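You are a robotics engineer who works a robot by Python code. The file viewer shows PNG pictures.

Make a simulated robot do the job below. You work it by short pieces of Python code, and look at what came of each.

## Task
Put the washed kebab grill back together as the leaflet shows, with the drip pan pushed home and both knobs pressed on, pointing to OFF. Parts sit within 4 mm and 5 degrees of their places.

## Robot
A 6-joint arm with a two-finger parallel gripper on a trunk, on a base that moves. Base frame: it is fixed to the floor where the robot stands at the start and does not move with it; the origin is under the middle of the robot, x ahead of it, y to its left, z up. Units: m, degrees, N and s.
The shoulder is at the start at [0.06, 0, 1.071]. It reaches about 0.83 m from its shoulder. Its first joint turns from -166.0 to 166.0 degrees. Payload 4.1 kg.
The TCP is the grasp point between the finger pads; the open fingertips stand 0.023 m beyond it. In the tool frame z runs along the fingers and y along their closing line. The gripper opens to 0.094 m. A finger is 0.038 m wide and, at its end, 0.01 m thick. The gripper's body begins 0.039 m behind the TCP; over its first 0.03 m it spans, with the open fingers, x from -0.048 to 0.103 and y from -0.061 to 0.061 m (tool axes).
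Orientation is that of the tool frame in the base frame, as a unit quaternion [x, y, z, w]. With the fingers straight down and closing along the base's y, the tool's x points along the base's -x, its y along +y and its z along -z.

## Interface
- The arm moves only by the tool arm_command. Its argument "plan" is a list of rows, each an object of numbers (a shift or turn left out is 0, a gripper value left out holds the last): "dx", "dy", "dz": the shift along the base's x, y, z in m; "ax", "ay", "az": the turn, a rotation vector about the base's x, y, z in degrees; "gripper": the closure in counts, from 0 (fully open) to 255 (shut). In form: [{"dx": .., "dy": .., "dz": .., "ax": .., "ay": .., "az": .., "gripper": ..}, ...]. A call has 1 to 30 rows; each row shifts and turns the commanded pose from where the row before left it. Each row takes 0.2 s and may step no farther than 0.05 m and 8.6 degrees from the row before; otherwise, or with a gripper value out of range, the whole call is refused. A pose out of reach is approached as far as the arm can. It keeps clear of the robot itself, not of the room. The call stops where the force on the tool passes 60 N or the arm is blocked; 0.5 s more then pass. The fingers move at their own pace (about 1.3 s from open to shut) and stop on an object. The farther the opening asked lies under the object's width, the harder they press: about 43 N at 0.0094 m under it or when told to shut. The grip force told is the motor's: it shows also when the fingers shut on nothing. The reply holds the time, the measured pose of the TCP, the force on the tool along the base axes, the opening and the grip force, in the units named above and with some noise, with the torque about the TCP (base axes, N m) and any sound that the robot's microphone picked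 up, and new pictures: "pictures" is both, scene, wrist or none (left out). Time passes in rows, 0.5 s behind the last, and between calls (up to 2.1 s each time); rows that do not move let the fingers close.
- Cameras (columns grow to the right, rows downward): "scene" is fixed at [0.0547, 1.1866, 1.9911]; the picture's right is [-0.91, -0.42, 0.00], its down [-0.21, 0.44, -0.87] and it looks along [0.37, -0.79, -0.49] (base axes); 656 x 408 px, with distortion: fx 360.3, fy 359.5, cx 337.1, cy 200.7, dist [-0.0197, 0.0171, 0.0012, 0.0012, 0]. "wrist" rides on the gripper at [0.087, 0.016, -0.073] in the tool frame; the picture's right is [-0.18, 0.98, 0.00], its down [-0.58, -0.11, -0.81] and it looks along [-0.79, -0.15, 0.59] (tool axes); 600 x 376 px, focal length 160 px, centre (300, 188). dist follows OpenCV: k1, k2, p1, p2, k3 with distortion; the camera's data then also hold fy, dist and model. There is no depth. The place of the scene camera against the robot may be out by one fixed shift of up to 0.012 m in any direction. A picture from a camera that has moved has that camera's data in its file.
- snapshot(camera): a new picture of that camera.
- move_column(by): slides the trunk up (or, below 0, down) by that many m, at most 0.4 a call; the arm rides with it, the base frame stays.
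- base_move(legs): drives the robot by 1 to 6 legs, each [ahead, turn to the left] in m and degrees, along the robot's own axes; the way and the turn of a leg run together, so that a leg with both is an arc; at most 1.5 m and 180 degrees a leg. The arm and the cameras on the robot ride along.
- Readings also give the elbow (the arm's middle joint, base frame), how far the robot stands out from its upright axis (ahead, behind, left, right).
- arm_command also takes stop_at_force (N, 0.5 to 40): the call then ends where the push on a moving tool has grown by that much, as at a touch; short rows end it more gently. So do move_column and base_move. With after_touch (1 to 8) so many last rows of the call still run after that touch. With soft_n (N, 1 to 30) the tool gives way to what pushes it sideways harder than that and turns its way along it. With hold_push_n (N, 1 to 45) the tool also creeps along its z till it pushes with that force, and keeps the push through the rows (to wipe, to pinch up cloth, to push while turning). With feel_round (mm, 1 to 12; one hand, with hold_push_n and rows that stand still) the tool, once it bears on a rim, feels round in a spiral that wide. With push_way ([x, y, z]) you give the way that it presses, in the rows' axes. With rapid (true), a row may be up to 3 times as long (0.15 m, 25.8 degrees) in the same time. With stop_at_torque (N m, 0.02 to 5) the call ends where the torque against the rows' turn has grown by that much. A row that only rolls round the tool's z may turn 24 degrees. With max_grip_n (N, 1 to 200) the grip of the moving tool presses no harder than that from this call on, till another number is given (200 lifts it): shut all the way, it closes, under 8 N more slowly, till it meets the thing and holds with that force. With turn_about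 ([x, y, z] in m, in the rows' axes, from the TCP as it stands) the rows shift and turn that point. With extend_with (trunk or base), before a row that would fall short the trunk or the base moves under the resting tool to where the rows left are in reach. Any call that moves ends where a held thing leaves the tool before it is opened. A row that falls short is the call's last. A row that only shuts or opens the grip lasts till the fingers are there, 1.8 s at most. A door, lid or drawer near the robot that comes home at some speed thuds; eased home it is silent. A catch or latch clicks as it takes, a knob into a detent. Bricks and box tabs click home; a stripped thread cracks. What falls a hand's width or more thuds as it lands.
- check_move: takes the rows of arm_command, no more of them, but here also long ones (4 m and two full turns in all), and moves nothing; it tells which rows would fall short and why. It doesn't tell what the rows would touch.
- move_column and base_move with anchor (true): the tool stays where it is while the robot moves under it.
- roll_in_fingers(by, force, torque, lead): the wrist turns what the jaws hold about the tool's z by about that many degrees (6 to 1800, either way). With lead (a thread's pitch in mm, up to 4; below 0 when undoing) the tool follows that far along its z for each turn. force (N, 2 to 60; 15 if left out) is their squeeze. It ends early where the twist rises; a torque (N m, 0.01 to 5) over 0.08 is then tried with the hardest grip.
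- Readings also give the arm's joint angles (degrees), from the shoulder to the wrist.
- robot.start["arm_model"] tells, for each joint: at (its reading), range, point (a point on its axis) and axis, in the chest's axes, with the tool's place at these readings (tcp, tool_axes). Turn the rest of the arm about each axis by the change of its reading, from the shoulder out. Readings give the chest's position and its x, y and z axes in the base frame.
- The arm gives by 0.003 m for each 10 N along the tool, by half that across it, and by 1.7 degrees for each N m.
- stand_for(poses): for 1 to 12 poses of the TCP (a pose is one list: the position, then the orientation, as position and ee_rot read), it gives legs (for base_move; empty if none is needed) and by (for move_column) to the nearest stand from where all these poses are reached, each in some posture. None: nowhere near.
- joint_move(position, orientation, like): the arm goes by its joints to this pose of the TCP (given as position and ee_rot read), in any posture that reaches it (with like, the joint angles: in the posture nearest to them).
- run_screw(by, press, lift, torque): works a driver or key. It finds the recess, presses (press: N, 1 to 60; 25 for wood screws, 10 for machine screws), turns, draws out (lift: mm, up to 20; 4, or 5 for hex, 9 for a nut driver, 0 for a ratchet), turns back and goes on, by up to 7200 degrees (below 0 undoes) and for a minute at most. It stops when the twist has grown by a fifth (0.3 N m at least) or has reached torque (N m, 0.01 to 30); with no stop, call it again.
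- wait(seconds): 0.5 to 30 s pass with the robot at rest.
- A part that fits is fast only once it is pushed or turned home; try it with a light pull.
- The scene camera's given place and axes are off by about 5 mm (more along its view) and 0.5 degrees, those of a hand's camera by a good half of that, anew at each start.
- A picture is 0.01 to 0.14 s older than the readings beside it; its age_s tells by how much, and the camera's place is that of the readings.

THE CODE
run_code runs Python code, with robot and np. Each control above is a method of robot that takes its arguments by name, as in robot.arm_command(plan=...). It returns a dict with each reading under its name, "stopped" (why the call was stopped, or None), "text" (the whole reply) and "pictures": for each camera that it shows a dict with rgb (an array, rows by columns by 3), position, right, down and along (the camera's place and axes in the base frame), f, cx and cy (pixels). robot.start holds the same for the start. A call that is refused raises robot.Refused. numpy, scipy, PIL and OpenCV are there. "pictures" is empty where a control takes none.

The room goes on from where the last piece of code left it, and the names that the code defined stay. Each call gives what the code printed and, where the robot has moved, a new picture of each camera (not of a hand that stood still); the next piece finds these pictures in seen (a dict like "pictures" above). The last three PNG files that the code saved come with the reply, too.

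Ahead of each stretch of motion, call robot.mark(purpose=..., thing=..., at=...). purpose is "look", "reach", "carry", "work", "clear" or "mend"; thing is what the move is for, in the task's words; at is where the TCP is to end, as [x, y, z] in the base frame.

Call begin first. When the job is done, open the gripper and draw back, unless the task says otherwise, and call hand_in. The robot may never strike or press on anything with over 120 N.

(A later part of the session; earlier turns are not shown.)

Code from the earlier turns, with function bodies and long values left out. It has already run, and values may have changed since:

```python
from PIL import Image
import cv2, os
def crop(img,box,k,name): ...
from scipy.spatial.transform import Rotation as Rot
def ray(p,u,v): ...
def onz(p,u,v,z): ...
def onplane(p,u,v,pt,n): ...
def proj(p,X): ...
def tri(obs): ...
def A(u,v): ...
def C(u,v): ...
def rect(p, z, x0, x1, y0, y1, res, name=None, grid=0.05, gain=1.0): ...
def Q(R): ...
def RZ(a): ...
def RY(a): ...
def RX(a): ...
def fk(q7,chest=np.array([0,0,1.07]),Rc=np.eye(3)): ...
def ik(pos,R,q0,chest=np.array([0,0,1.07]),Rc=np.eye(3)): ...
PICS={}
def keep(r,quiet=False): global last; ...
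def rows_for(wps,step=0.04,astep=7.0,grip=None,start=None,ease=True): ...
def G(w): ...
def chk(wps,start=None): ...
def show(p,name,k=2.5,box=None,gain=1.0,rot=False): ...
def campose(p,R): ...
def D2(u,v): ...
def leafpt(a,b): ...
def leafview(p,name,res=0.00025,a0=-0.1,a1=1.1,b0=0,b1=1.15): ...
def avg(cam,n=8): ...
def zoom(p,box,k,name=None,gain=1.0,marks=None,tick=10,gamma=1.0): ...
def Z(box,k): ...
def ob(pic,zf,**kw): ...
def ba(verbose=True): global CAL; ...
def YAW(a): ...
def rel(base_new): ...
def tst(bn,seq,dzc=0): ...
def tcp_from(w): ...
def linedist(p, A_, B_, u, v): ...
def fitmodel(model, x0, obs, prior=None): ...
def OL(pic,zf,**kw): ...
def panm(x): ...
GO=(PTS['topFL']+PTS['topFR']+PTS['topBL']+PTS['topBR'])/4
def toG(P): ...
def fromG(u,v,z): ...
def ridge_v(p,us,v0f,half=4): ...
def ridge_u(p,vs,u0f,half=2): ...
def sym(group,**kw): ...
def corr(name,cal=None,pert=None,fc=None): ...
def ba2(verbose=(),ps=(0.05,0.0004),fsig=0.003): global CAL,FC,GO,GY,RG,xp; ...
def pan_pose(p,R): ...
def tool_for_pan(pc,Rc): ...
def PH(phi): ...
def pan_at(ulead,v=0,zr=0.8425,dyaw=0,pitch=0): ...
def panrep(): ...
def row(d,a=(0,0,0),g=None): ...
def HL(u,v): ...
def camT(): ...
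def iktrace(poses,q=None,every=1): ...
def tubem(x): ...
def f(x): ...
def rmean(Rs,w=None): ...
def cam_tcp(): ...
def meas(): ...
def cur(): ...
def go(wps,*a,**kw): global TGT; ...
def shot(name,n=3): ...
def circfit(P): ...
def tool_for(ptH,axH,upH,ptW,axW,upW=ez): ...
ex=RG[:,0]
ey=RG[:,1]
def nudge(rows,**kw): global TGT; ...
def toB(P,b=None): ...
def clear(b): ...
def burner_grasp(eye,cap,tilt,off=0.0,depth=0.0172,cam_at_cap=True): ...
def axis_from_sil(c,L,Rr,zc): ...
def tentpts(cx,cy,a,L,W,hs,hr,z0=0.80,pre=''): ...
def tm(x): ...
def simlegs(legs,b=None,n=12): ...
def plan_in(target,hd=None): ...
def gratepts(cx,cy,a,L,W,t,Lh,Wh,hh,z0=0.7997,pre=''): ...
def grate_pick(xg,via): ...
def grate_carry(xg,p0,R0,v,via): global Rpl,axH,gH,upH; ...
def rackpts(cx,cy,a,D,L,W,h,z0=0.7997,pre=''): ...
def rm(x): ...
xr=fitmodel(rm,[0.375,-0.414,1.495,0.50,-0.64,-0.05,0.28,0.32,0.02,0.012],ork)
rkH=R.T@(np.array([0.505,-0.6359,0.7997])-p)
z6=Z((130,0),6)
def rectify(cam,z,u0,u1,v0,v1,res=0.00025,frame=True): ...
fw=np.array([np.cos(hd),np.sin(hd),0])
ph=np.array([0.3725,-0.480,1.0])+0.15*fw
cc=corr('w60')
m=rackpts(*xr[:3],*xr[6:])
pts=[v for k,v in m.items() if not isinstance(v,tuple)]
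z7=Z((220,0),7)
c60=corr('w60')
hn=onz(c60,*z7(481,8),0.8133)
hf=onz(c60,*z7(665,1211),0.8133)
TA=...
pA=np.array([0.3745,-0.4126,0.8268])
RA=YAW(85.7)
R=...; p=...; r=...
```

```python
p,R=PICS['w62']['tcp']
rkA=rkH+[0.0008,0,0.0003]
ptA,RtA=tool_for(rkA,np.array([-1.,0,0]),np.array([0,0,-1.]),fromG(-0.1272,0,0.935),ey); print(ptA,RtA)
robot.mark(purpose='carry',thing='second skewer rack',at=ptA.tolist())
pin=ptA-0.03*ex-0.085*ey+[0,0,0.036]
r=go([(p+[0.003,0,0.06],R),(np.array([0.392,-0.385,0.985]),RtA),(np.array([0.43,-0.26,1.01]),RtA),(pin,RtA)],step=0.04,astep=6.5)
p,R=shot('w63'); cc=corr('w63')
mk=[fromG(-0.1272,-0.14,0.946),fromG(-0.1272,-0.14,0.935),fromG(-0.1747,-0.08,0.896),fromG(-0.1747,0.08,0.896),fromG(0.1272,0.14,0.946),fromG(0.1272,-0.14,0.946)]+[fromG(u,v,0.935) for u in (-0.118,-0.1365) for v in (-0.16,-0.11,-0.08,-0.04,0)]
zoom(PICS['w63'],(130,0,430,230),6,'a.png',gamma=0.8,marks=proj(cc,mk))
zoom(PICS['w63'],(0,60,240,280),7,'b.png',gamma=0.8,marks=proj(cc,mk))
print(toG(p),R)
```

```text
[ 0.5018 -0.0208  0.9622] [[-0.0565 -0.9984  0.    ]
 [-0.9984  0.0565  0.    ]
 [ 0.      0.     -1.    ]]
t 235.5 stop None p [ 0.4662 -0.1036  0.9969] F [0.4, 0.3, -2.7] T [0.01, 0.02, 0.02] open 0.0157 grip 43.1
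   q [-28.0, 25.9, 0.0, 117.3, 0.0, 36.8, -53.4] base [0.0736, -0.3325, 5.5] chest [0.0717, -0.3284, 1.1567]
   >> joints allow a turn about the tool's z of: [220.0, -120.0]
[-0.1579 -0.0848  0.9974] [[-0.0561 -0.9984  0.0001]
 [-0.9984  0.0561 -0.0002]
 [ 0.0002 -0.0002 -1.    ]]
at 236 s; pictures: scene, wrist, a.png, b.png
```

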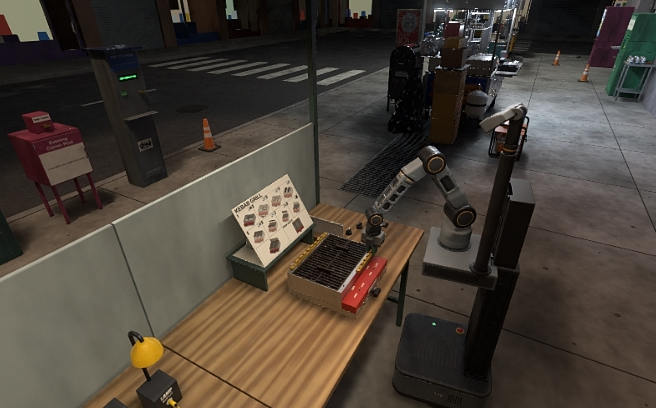

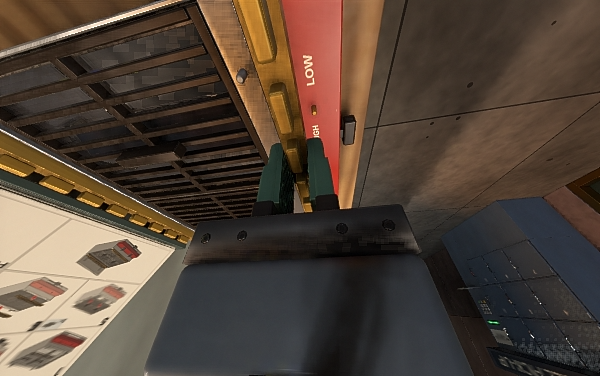

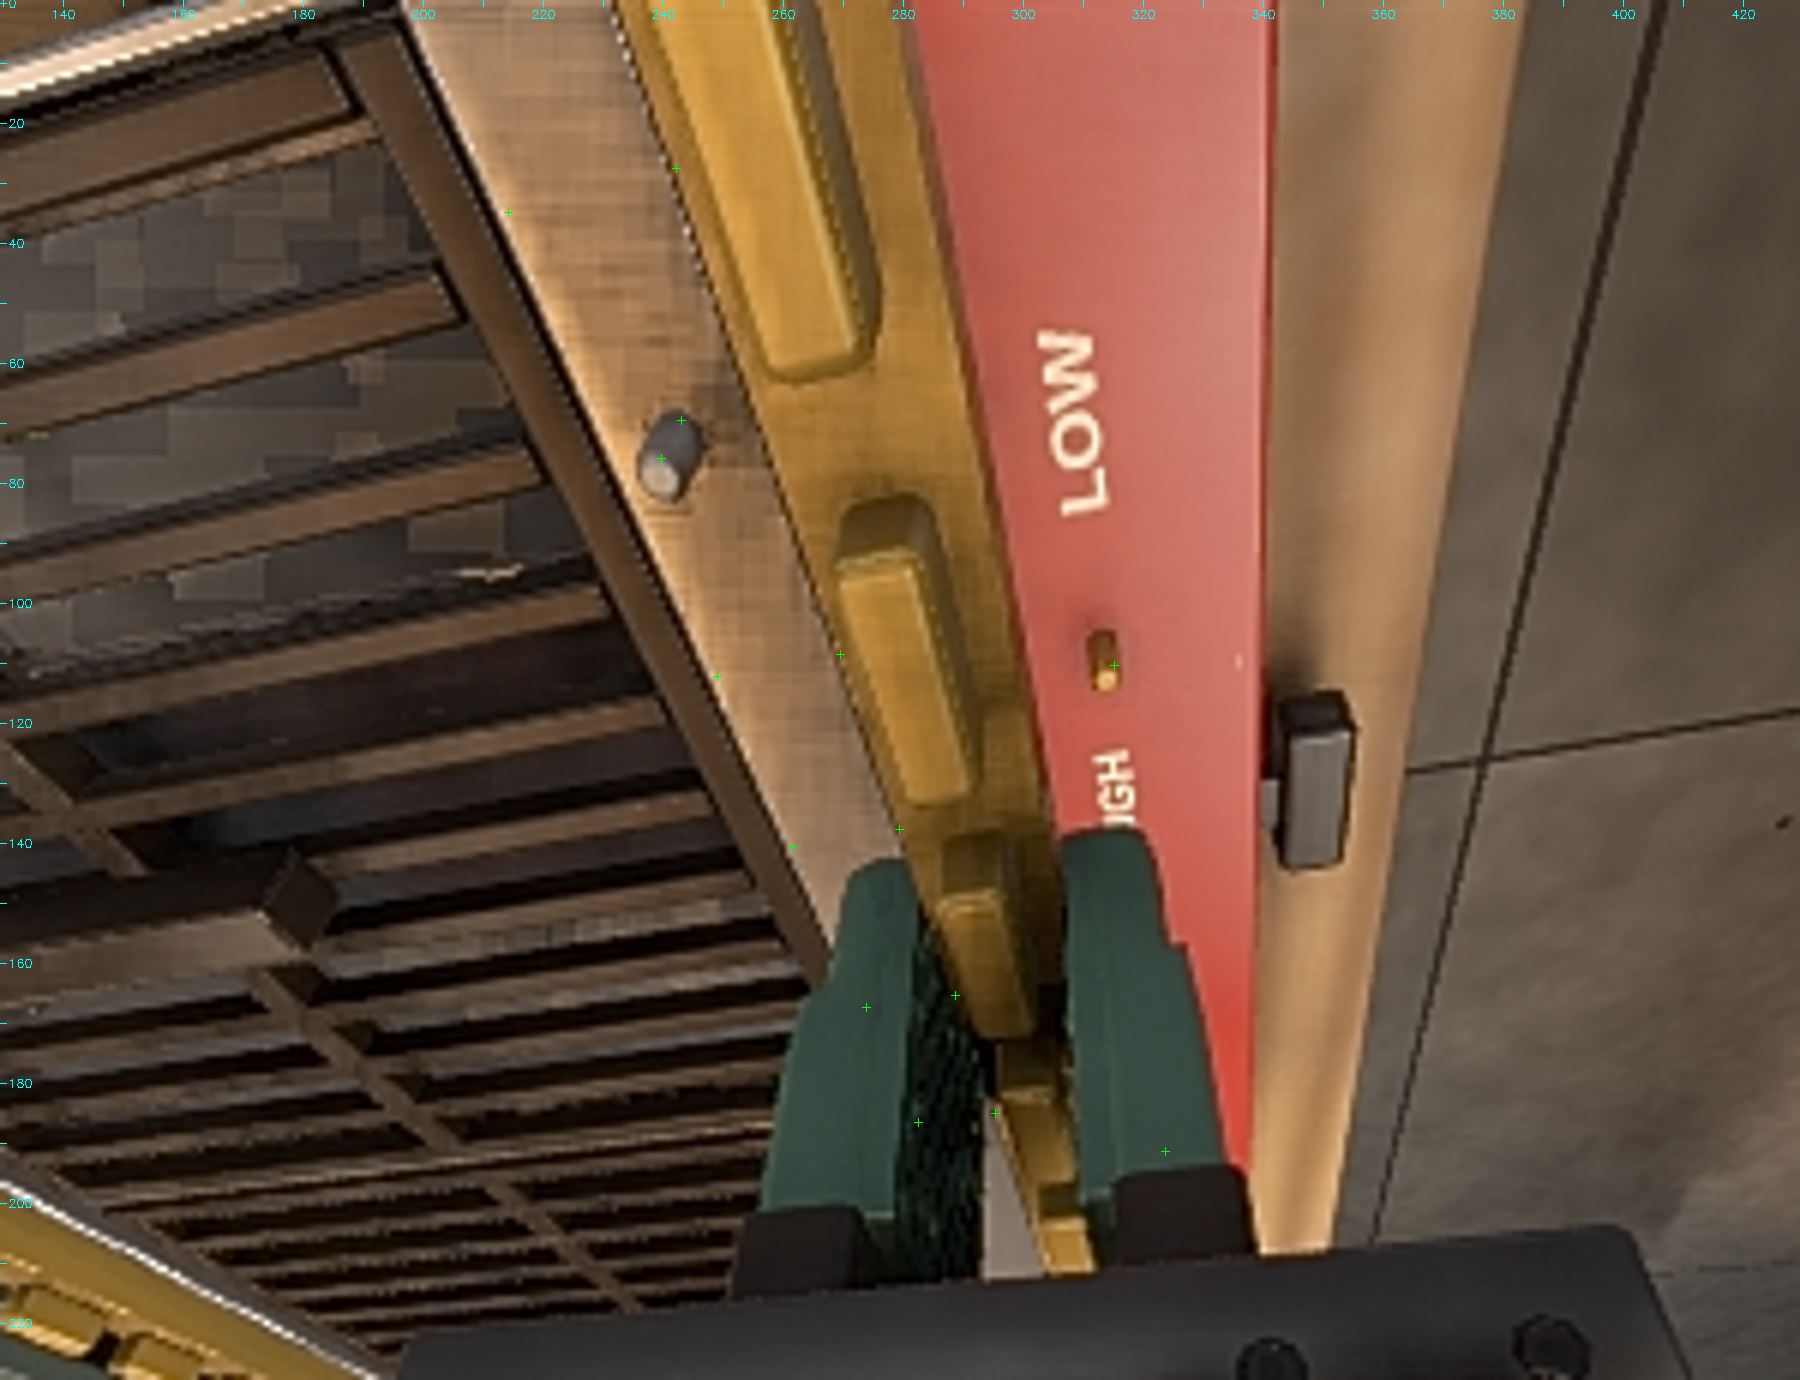

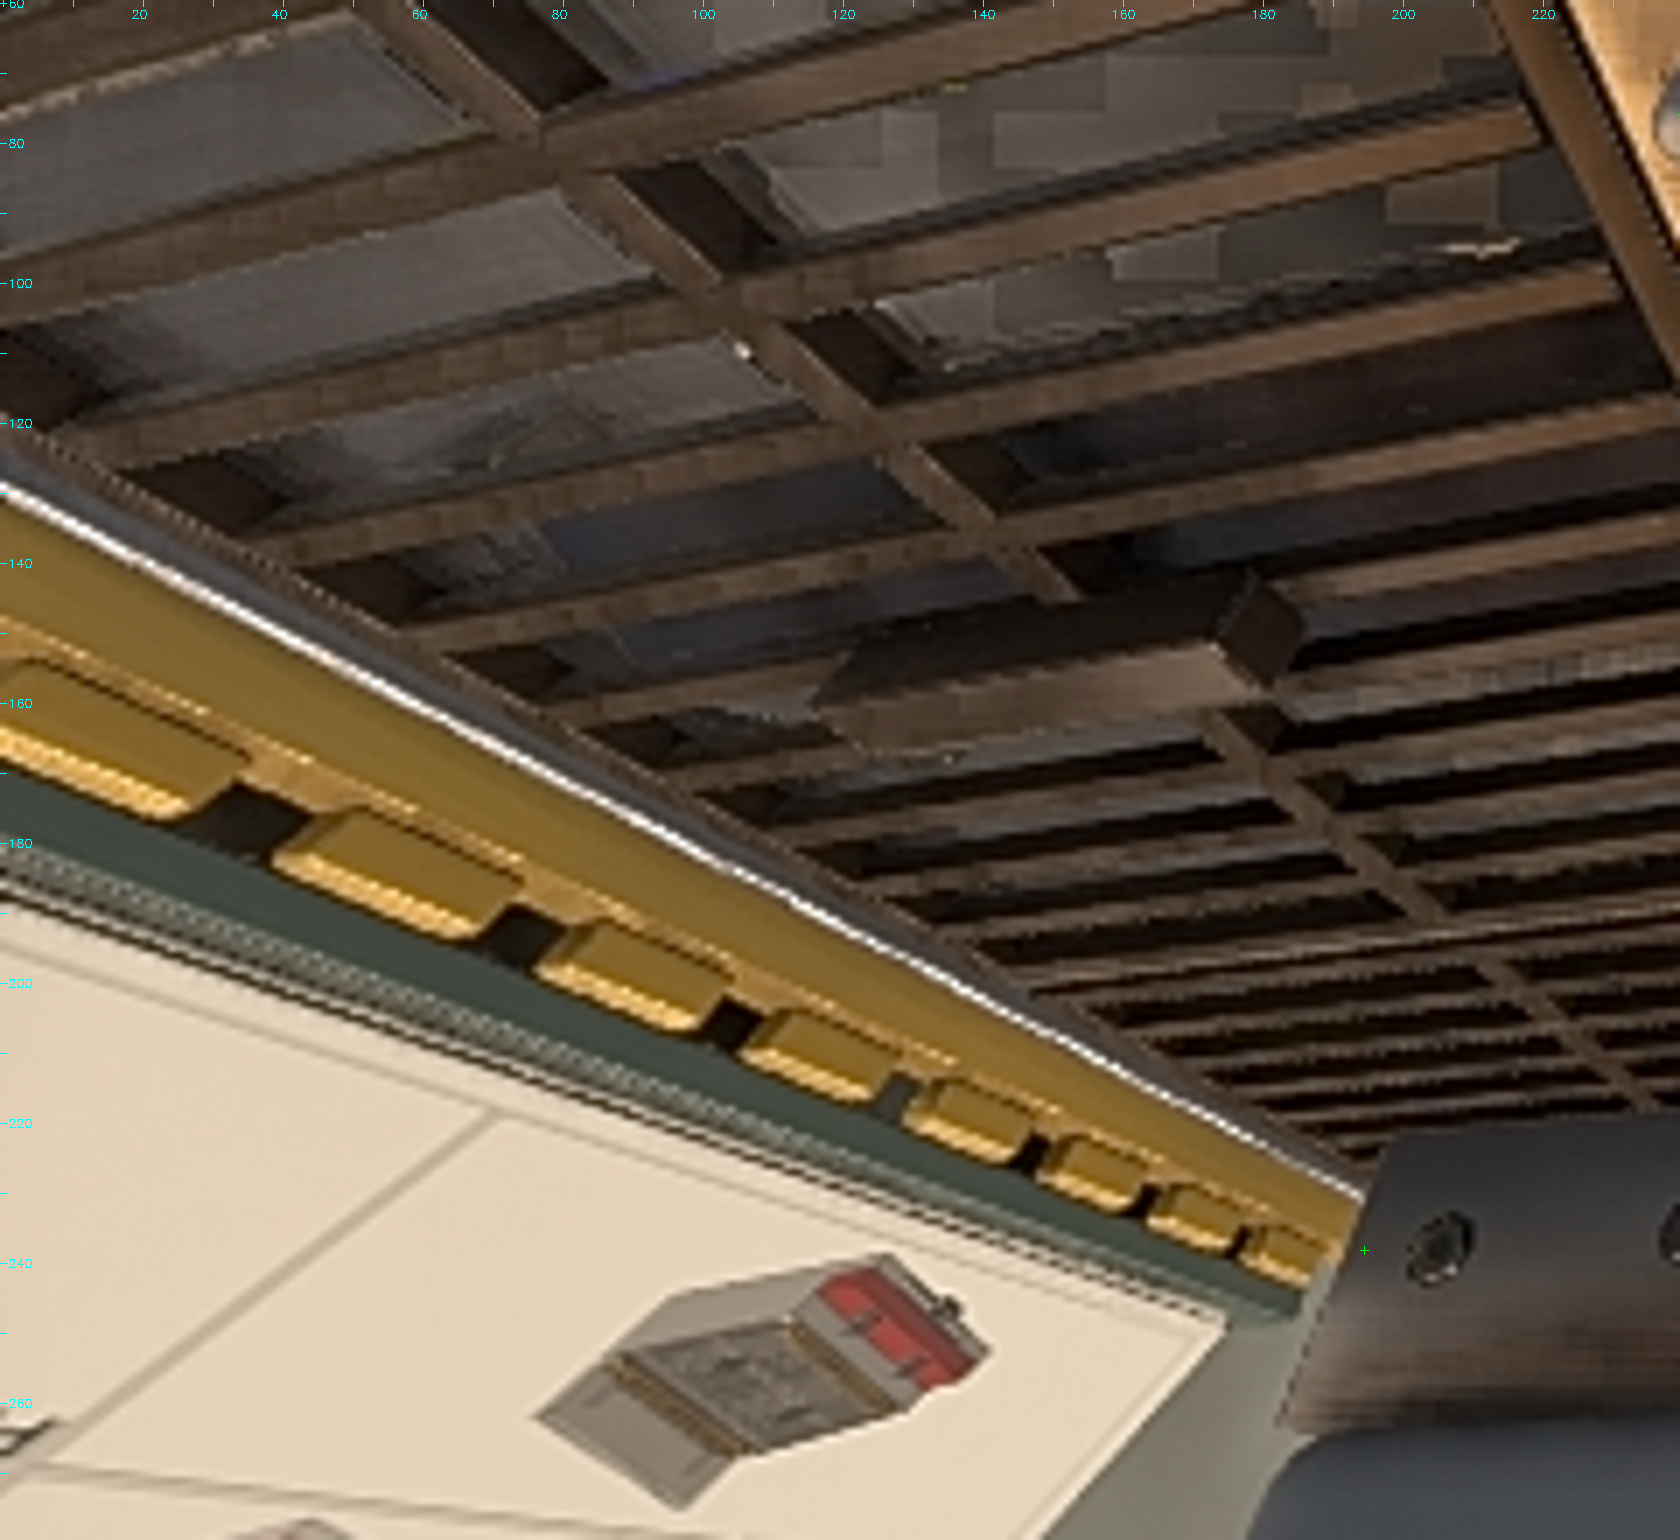

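```python
print('peg top',toG(onz(cc,*z6(659,475),0.946)),'peg base',toG(onz(cc,*z6(677,437),0.935)))
print('stem top',toG(onz(cc,*z6(1107,681),0.896)),'stem base',toG(onz(cc,*z6(1101,641),0.883)))
for q in [(412,20),(512,235),(610,450),(715,680),(820,910)]: print('rim inner',toG(onz(cc,*z6(*q),0.935)))
ims=[]
for n in ('w55','w58'):
    im,us,vs=rectify(corr(n),0.929,-0.02,0.10,-0.08,0.02,res=0.0002)
    ims.append(im); print(n,toG(PICS[n]['tcp'][0]))
Image.fromarray((np.clip(np.hstack(ims)/255,0,1)**0.7*255).astype(np.uint8)).save('a.png')
```

```text
peg top [-0.1261 -0.1385  0.946 ] peg base [-0.1259 -0.1386  0.935 ]
stem top [-0.1731 -0.0773  0.896 ] stem base [-0.1728 -0.0782  0.883 ]
rim inner [-0.1172 -0.1734  0.935 ]
rim inner [-0.1174 -0.1584  0.935 ]
rim inner [-0.1174 -0.1388  0.935 ]
rim inner [-0.1174 -0.1096  0.935 ]
rim inner [-0.1175 -0.0659  0.935 ]
w55 [ 0.0985 -0.0854  0.9987]
w58 [0.1275 0.0003 0.9626]
at 236 s; pictures: a.png
```

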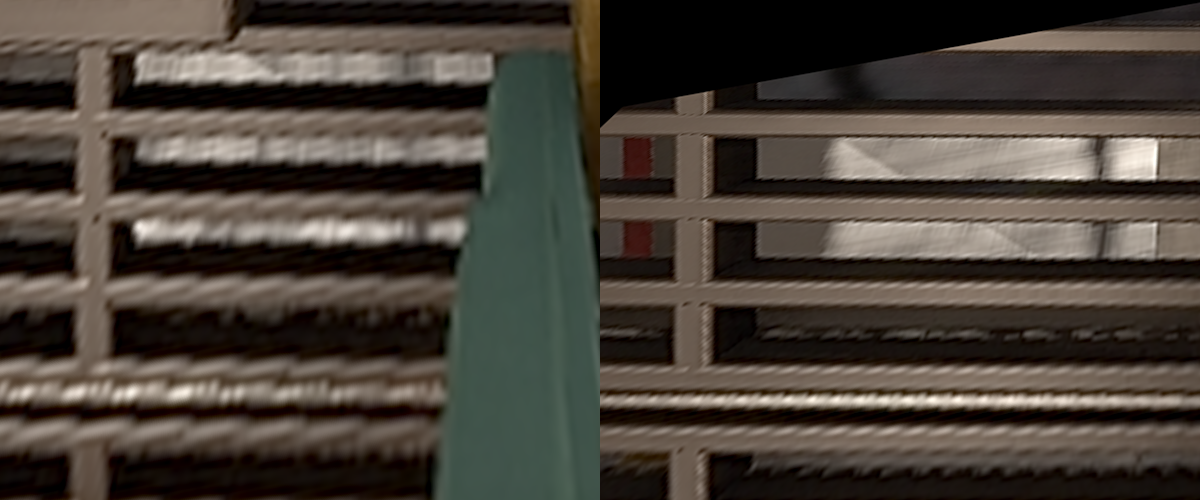

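```python
p,R=PICS['w63']['tcp']
tgt=p+0.0327*ex+0.0878*ey; tgt[2]=ptA[2]
r=go([(p+0.023*ex+0.062*ey+[0,0,-0.005],RtA),(tgt+[0,0,0.017],RtA)],step=0.025)
p,R=shot('w64'); print(toG(p),toG(tgt))
ims=[]
for n in ('w63','w64'):
    im,us,vs=rectify(corr(n),0.929,-0.14,0.01,-0.08,0.02,res=0.0002)
    ims.append(im); print(n,toG(PICS[n]['tcp'][0]))
Image.fromarray((np.clip(np.vstack(ims)/255,0,1)**0.6*255).astype(np.uint8)).save('a.png')
Image.fromarray((np.clip(np.hstack(ims)/255,0,1)**0.6*255).astype(np.uint8)).save('b.png')
```

```text
t 237.0 stop None p [ 0.5052 -0.0159  0.9785] F [-0.7, 0.3, -3.0] T [-0.03, -0.01, -0.04] open 0.0157 grip 42.9
   q [-34.2, 39.3, 0.0, 97.3, 0.0, 43.5, -47.3] base [0.0736, -0.3325, 5.5] chest [0.0717, -0.3284, 1.1567]
   >> joints allow a turn about the tool's z of: [220.0, -120.0]
[-0.1246  0.0038  0.979 ] [-0.1252  0.003   0.9622]
w63 [-0.1579 -0.0848  0.9974]
w64 [-0.1246  0.0038  0.979 ]
at 237 s; pictures: scene, wrist, a.png, b.png
```

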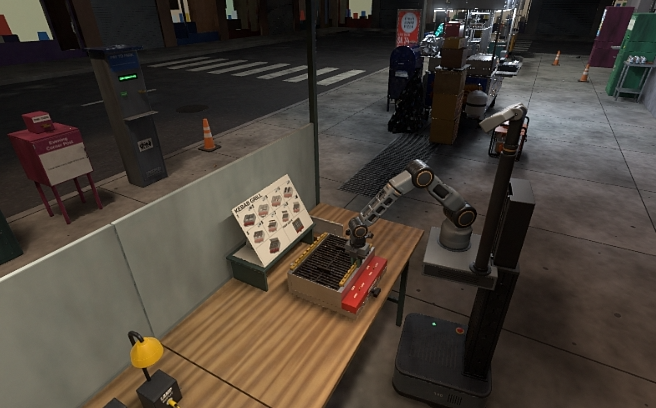

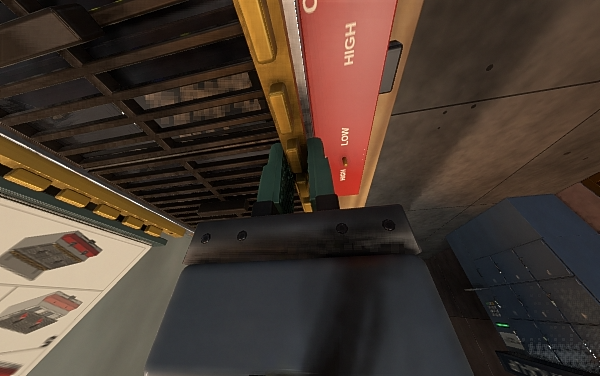

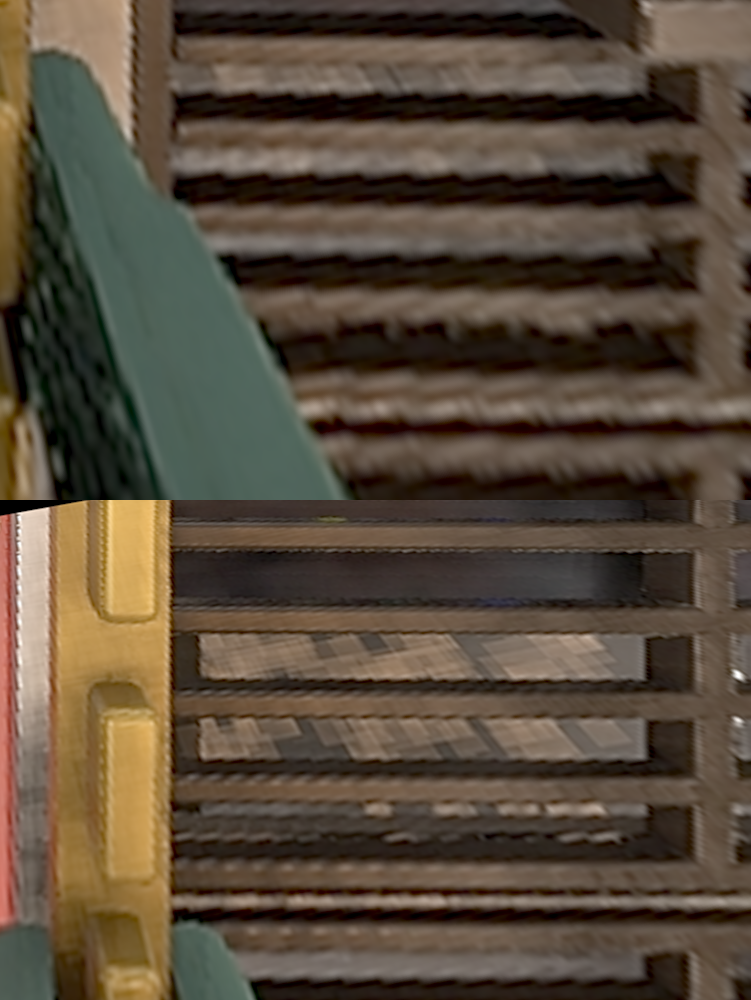

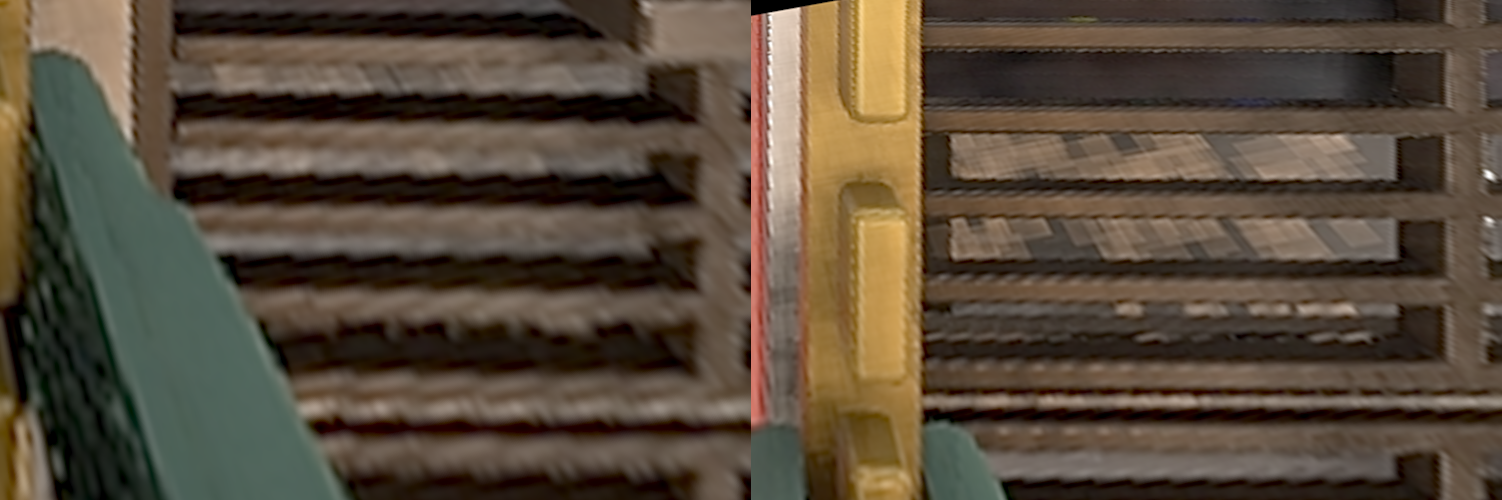

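```python
ims=[]
for n,(u0,u1) in (('w55',(0.03,0.07)),('w56',(0.03,0.07)),('w58',(0.03,0.07)),('w63',(-0.10,-0.06)),('w64',(-0.10,-0.06))):
    im,us,vs=rectify(corr(n),0.929,u0,u1,-0.19,0.10,res=0.0002)
    im=(np.clip(im/255,0,1)**0.6*255).astype(np.uint8).copy()
    for v in np.arange(-0.19,0.10,0.01):
        y=int(round((v+0.19)/0.0002)); cv2.line(im,(0,y),(14,y),(0,255,255),1); cv2.putText(im,'%d'%round(v*1000),(16,y+4),0,0.4,(0,255,255),1)
    ims.append(im[:,:200])
Image.fromarray(np.hstack(ims)).save('a.png')
for n in ('w55','w56','w58','w63','w64'):
    w=PICS[n]; pr_,Rr_=w['tcp']; 
    Mr=np.array(w['raw'][1:]).T; Mc=np.array([w['right'],w['down'],w['along']]).T
    print(n,toG(pr_),'raw-cur cam',(np.array(w['raw'][0])-w['position']).round(4),np.degrees(Rot.from_matrix(Mr@Mc.T).as_rotvec()).round(2))
```

```text
w55 [ 0.0985 -0.0854  0.9987] raw-cur cam [ 0.0014 -0.0008  0.0007] [-0.    0.    0.05]
w56 [ 0.1251 -0.0002  0.9782] raw-cur cam [-0.0004  0.0006 -0.0007] [0.01 0.04 0.02]
w58 [0.1275 0.0003 0.9626] raw-cur cam [-0.0002  0.0002  0.0002] [ 0.03 -0.08 -0.06]
w63 [-0.1579 -0.0848  0.9974] raw-cur cam [-0.0023 -0.0003 -0.0011] [-0.03 -0.03 -0.02]
w64 [-0.1246  0.0038  0.979 ] raw-cur cam [0.0003 0.     0.0003] [-0.08 -0.04 -0.01]
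at 237 s; pictures: a.png
```

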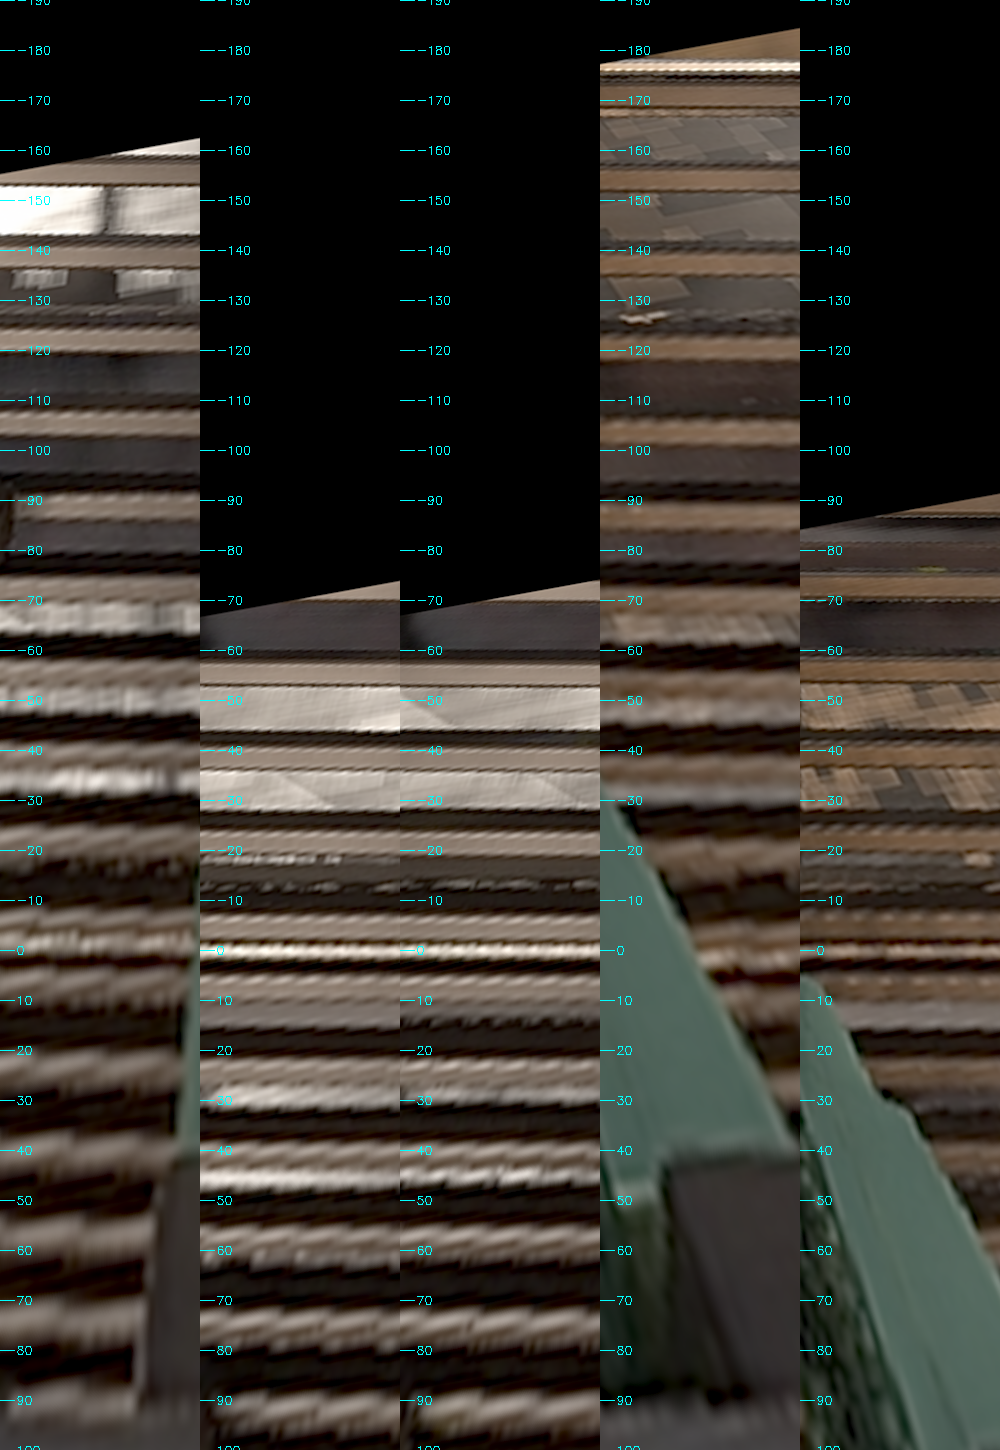

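```python
ims=[]
for n,(u0,u1) in (('w64',(-0.15,-0.11)),('w63',(-0.15,-0.11)),('w58',(0.11,0.15)),('w55',(0.11,0.15))):
    im,us,vs=rectify(corr(n),0.935,u0,u1,-0.16,0.0,res=0.0001)
    im=(np.clip(im/255,0,1)**0.8*255).astype(np.uint8).copy()[::2,:400].copy()
    for u in np.arange(u0,u1,0.005):
        x=int(round((u-u0)/0.0001)); 
        for y0 in (0,420,770):
            cv2.line(im,(x,y0),(x,y0+12),(0,255,255),1); cv2.putText(im,'%d'%round(u*1000),(x-12,y0+26),0,0.35,(0,255,255),1)
    ims.append(im)
Image.fromarray(np.hstack(ims)).save('a.png')
```

```text
at 237 s; pictures: a.png
```

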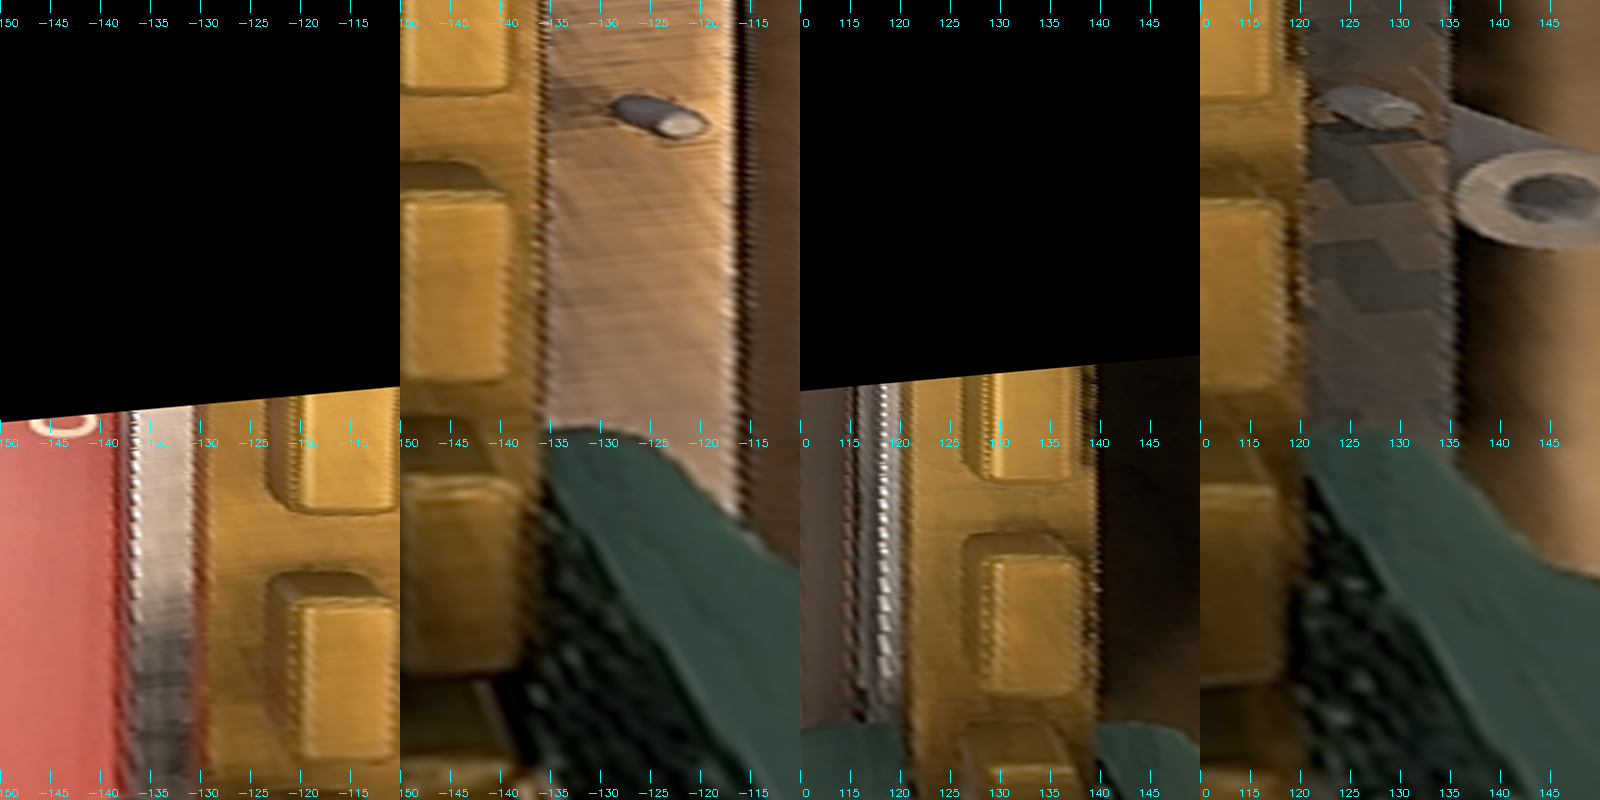

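```python
d=-0.003*ex-0.0026*ey
rows=[row(d*0.7+[0,0,-0.001]),row(d*0.3+[0,0,-0.001])]+[row([0,0,-0.002])]*9
r=nudge(rows,stop_at_force=6)
p,R=shot('w65'); print(toG(p), 'rack bottom',(p+R@rkA)[2])
a=zoom(PICS['w65'],(210,0,340,220),6,gamma=0.8); b=zoom(PICS['w58'],(210,0,340,220),6,gamma=0.8)
Image.fromarray(np.hstack([a,b])).save('a.png')
```

```text
t 238.7 stop stopped in row 6: the force on the tool changed by as much as was asked; the commanded pose now lies on the row's line, as far along as the tool got p [ 0.501  -0.0196  0.9742] F [0.4, 0.7, -2.3] T [0.08, 0.0, 0.05] open 0.0157 grip 42.3
   q [-34.0, 39.2, 0.0, 98.5, 0.1, 42.3, -47.5] base [0.0736, -0.3325, 5.5] chest [0.0718, -0.3284, 1.1566]
   >> joints allow a turn about the tool's z of: [220.0, -120.0] | stopped in row 6: the force on the tool changed by as much as was asked; the commanded pose now lies on the row's line, as far along as the tool got
[-0.1278  0.0009  0.9747] rack bottom 0.947560392675252
at 239 s; pictures: scene, wrist, a.png
```

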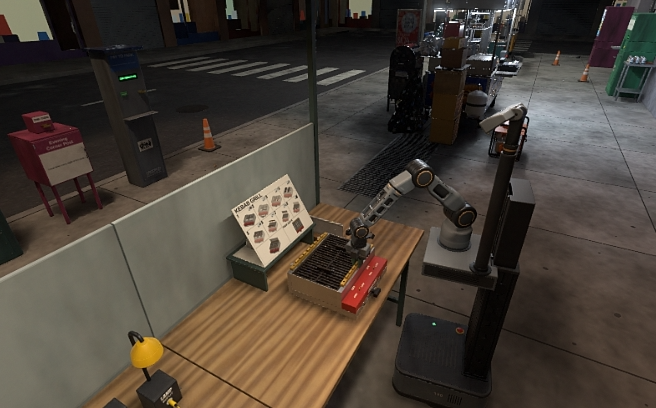

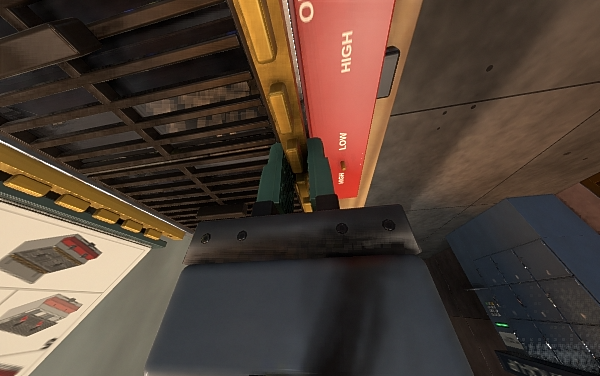

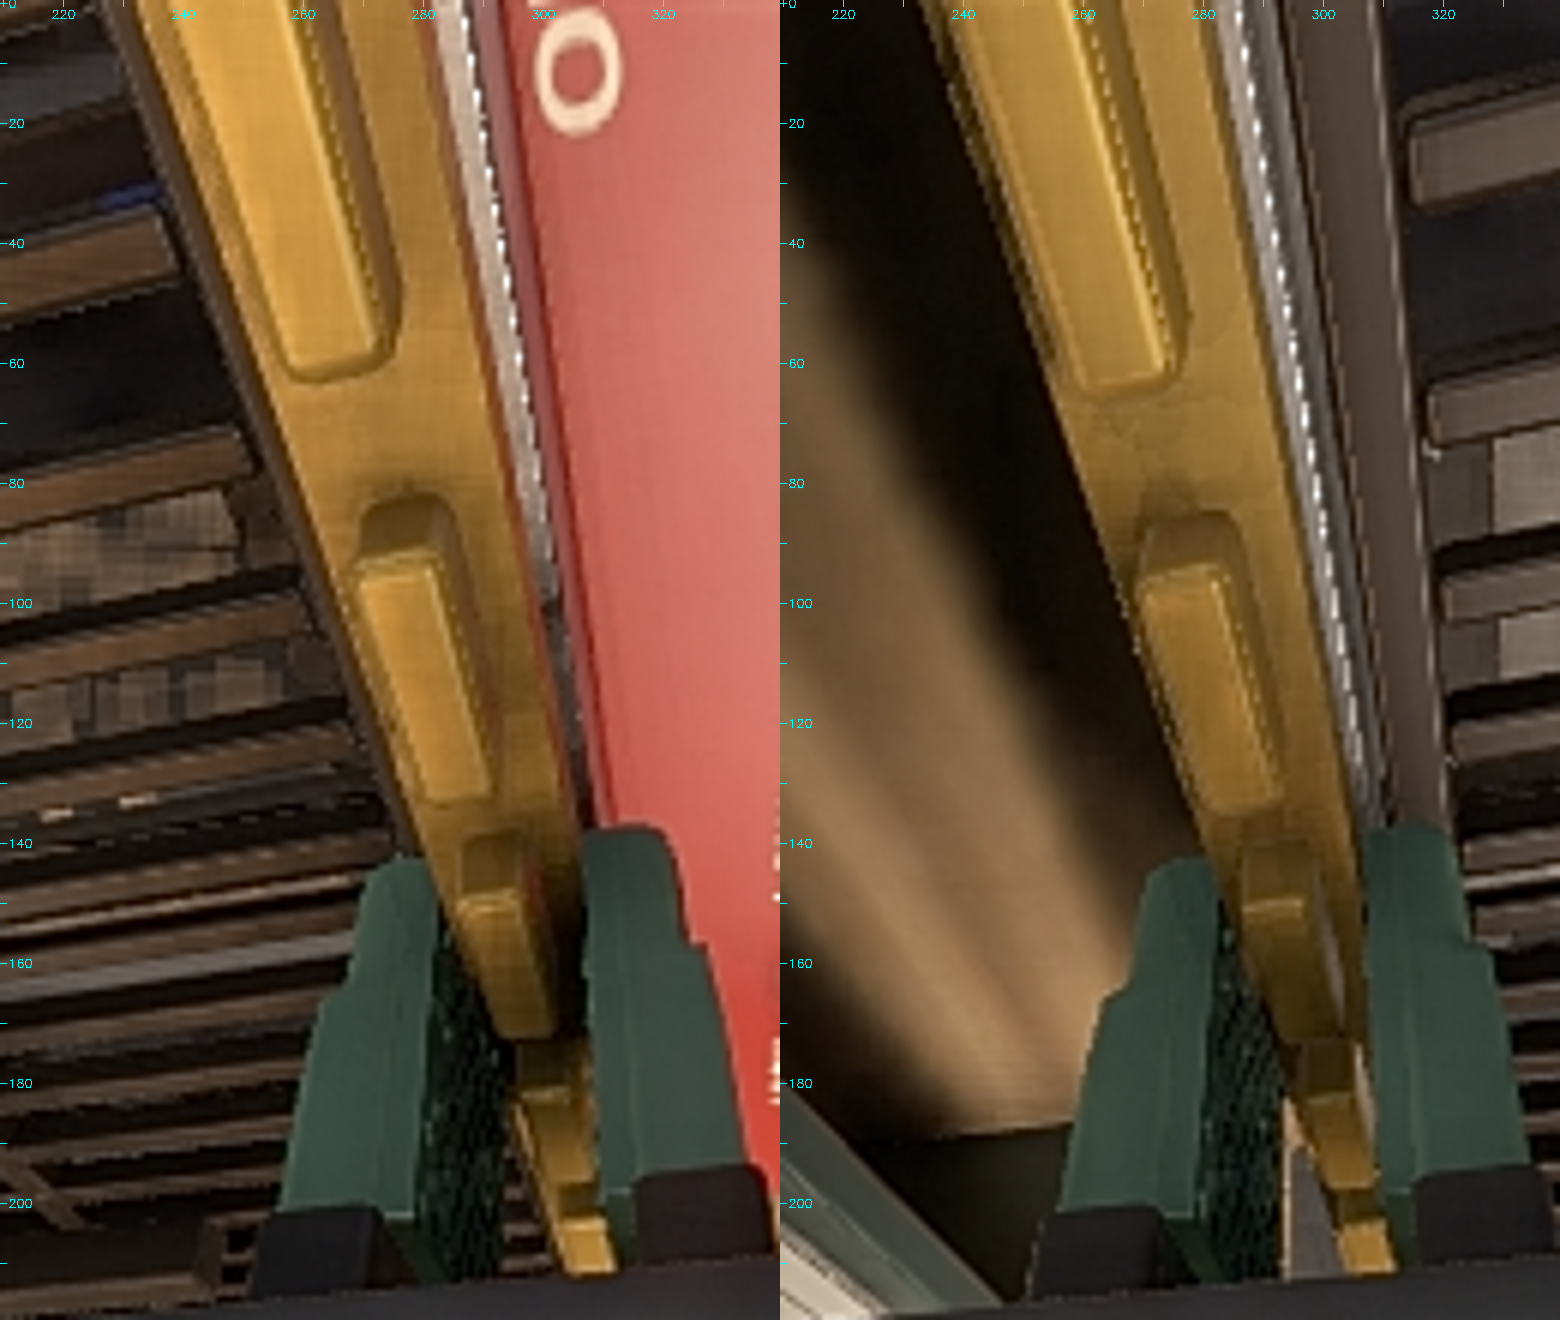

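```python
def strip(n,z,u0,u1,v0,v1,ru=0.0001,rv=0.0002,g=0.8):
    us=np.arange(u0,u1-1e-9,ru); vs=np.arange(v0,v1-1e-9,rv)
    U,V=np.meshgrid(us,vs); X=GO[None]+U.ravel()[:,None]*ex+V.ravel()[:,None]*ey; X[:,2]=z
    cam=corr(n); q=proj(cam,X).astype(np.float32)
    im=cv2.remap(np.asarray(cam['rgb']).astype(np.float32),q[:,0].reshape(U.shape),q[:,1].reshape(U.shape),cv2.INTER_CUBIC)
    raw=im.copy()
    im=(np.clip(im/255,0,1)**g*255).astype(np.uint8).copy()
    for u in np.arange(np.ceil(u0/0.005)*0.005,u1,0.005 if ru<=0.0001 else 0.01):
        x=int(round((u-u0)/ru)); cv2.line(im,(x,0),(x,12),(0,255,255),1); cv2.putText(im,'%d'%round(u*1000),(x-12,26),0,0.35,(0,255,255),1)
    for v in np.arange(np.ceil(v0/0.01)*0.01,v1,0.01):
        y=int(round((v-v0)/rv)); cv2.line(im,(0,y),(12,y),(0,255,255),1); cv2.putText(im,'%d'%round(v*1000),(14,y+4),0,0.35,(0,255,255),1)
    return im,raw,us,vs
A=[strip('w65',0.935,-0.15,-0.11,-0.08,0.02),strip('w58',0.935,0.105,0.145,-0.08,0.02),strip('w65',0.929,-0.10,-0.07,-0.08,0.02,g=0.6),strip('w58',0.929,0.07,0.10,-0.08,0.02,g=0.6)]
Image.fromarray(np.hstack([a[0] for a in A])).save('a.png')
for a,(lo,hi) in ((A[0],(-0.139,-0.133)),(A[1],(0.116,0.121))):
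    im,raw,us,vs=a; k=(us>lo)&(us<hi)
    for v0 in (-0.07,-0.06,-0.05,-0.04):
        pr_=raw[(vs>v0)&(vs<v0+0.01)][:,k,2].mean(0); print(round(us[k][pr_.argmax()],4),end=' ')
    print()
print(toG(PICS['w65']['tcp'][0]),np.degrees(np.arctan2(-PICS['w65']['tcp'][1][1,0],-PICS['w65']['tcp'][1][0,0])),np.degrees(np.arctan2(-PICS['w58']['tcp'][1][1,0],-PICS['w58']['tcp'][1][0,0])))
print(PICS['w65']['tcp'][1],PICS['w58']['tcp'][1])
```

```text
-0.1364 -0.1364 -0.1363 -0.1378 
0.1184 0.1184 0.1185 0.1185 
[-0.1278  0.0009  0.9747] 86.83119808409876 86.77858193846814
[[-0.0553 -0.9985  0.0001]
 [-0.9985  0.0553  0.0003]
 [-0.0003 -0.0001 -1.    ]] [[-0.0562 -0.9984 -0.0015]
 [-0.9984  0.0562 -0.0051]
 [ 0.0052  0.0013 -1.    ]]
at 239 s; pictures: a.png
```

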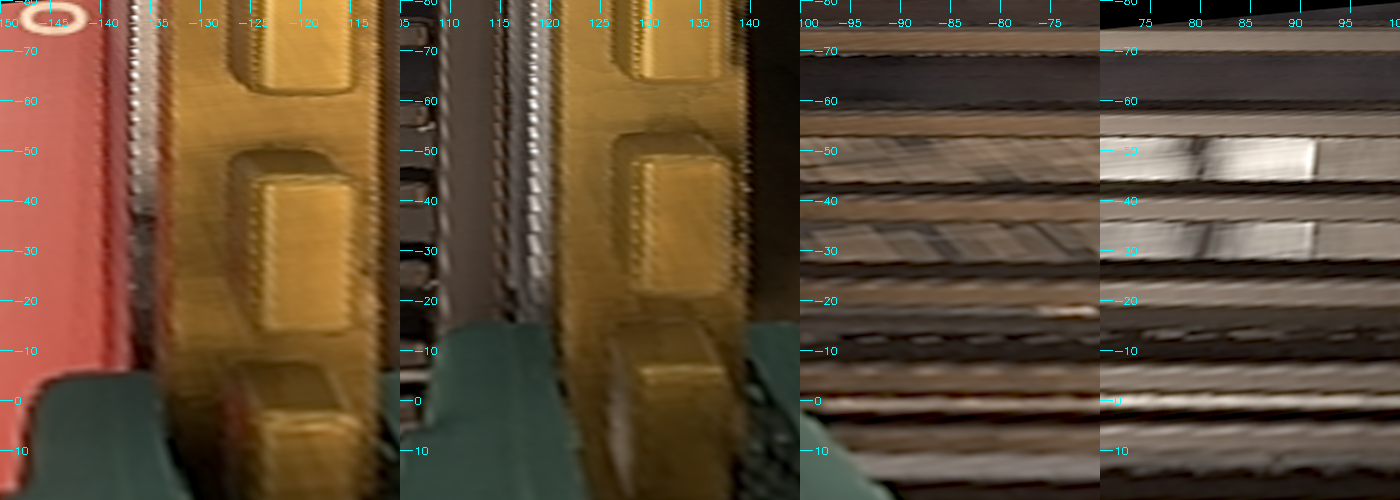

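```python
d=0.0005*ex+0.0013*ey
rows=[row(d)]+[row([0,0,-0.002])]*9
r=nudge(rows,stop_at_force=9)
p,R=shot('w66'); print(toG(p), 'rack bottom',(p+R@rkA)[2])
a=zoom(PICS['w66'],(210,0,340,220),6,gamma=0.8); b=zoom(PICS['w58'],(210,0,340,220),6,gamma=0.8)
Image.fromarray(np.hstack([a,b])).save('a.png')
```

```text
t 241.3 stop stopped in row 10: the force on the tool changed by as much as was asked; the commanded pose now lies on the row's line, as far along as the tool got p [ 0.5022 -0.0187  0.9631] F [-2.4, 2.6, -2.7] T [0.02, 0.04, 0.04] open 0.0157 grip 42.8
   q [-34.0, 40.8, 0.0, 98.1, 0.1, 41.0, -47.4] base [0.0736, -0.3325, 5.5] chest [0.0722, -0.3278, 1.158]
   >> joints allow a turn about the tool's z of: [220.0, -120.0] | stopped in row 10: the force on the tool changed by as much as was asked; the commanded pose now lies on the row's line, as far along as the tool got
[-0.1263  0.002   0.963 ] rack bottom 0.9357931144379346
at 241 s; pictures: scene, wrist, a.png
```

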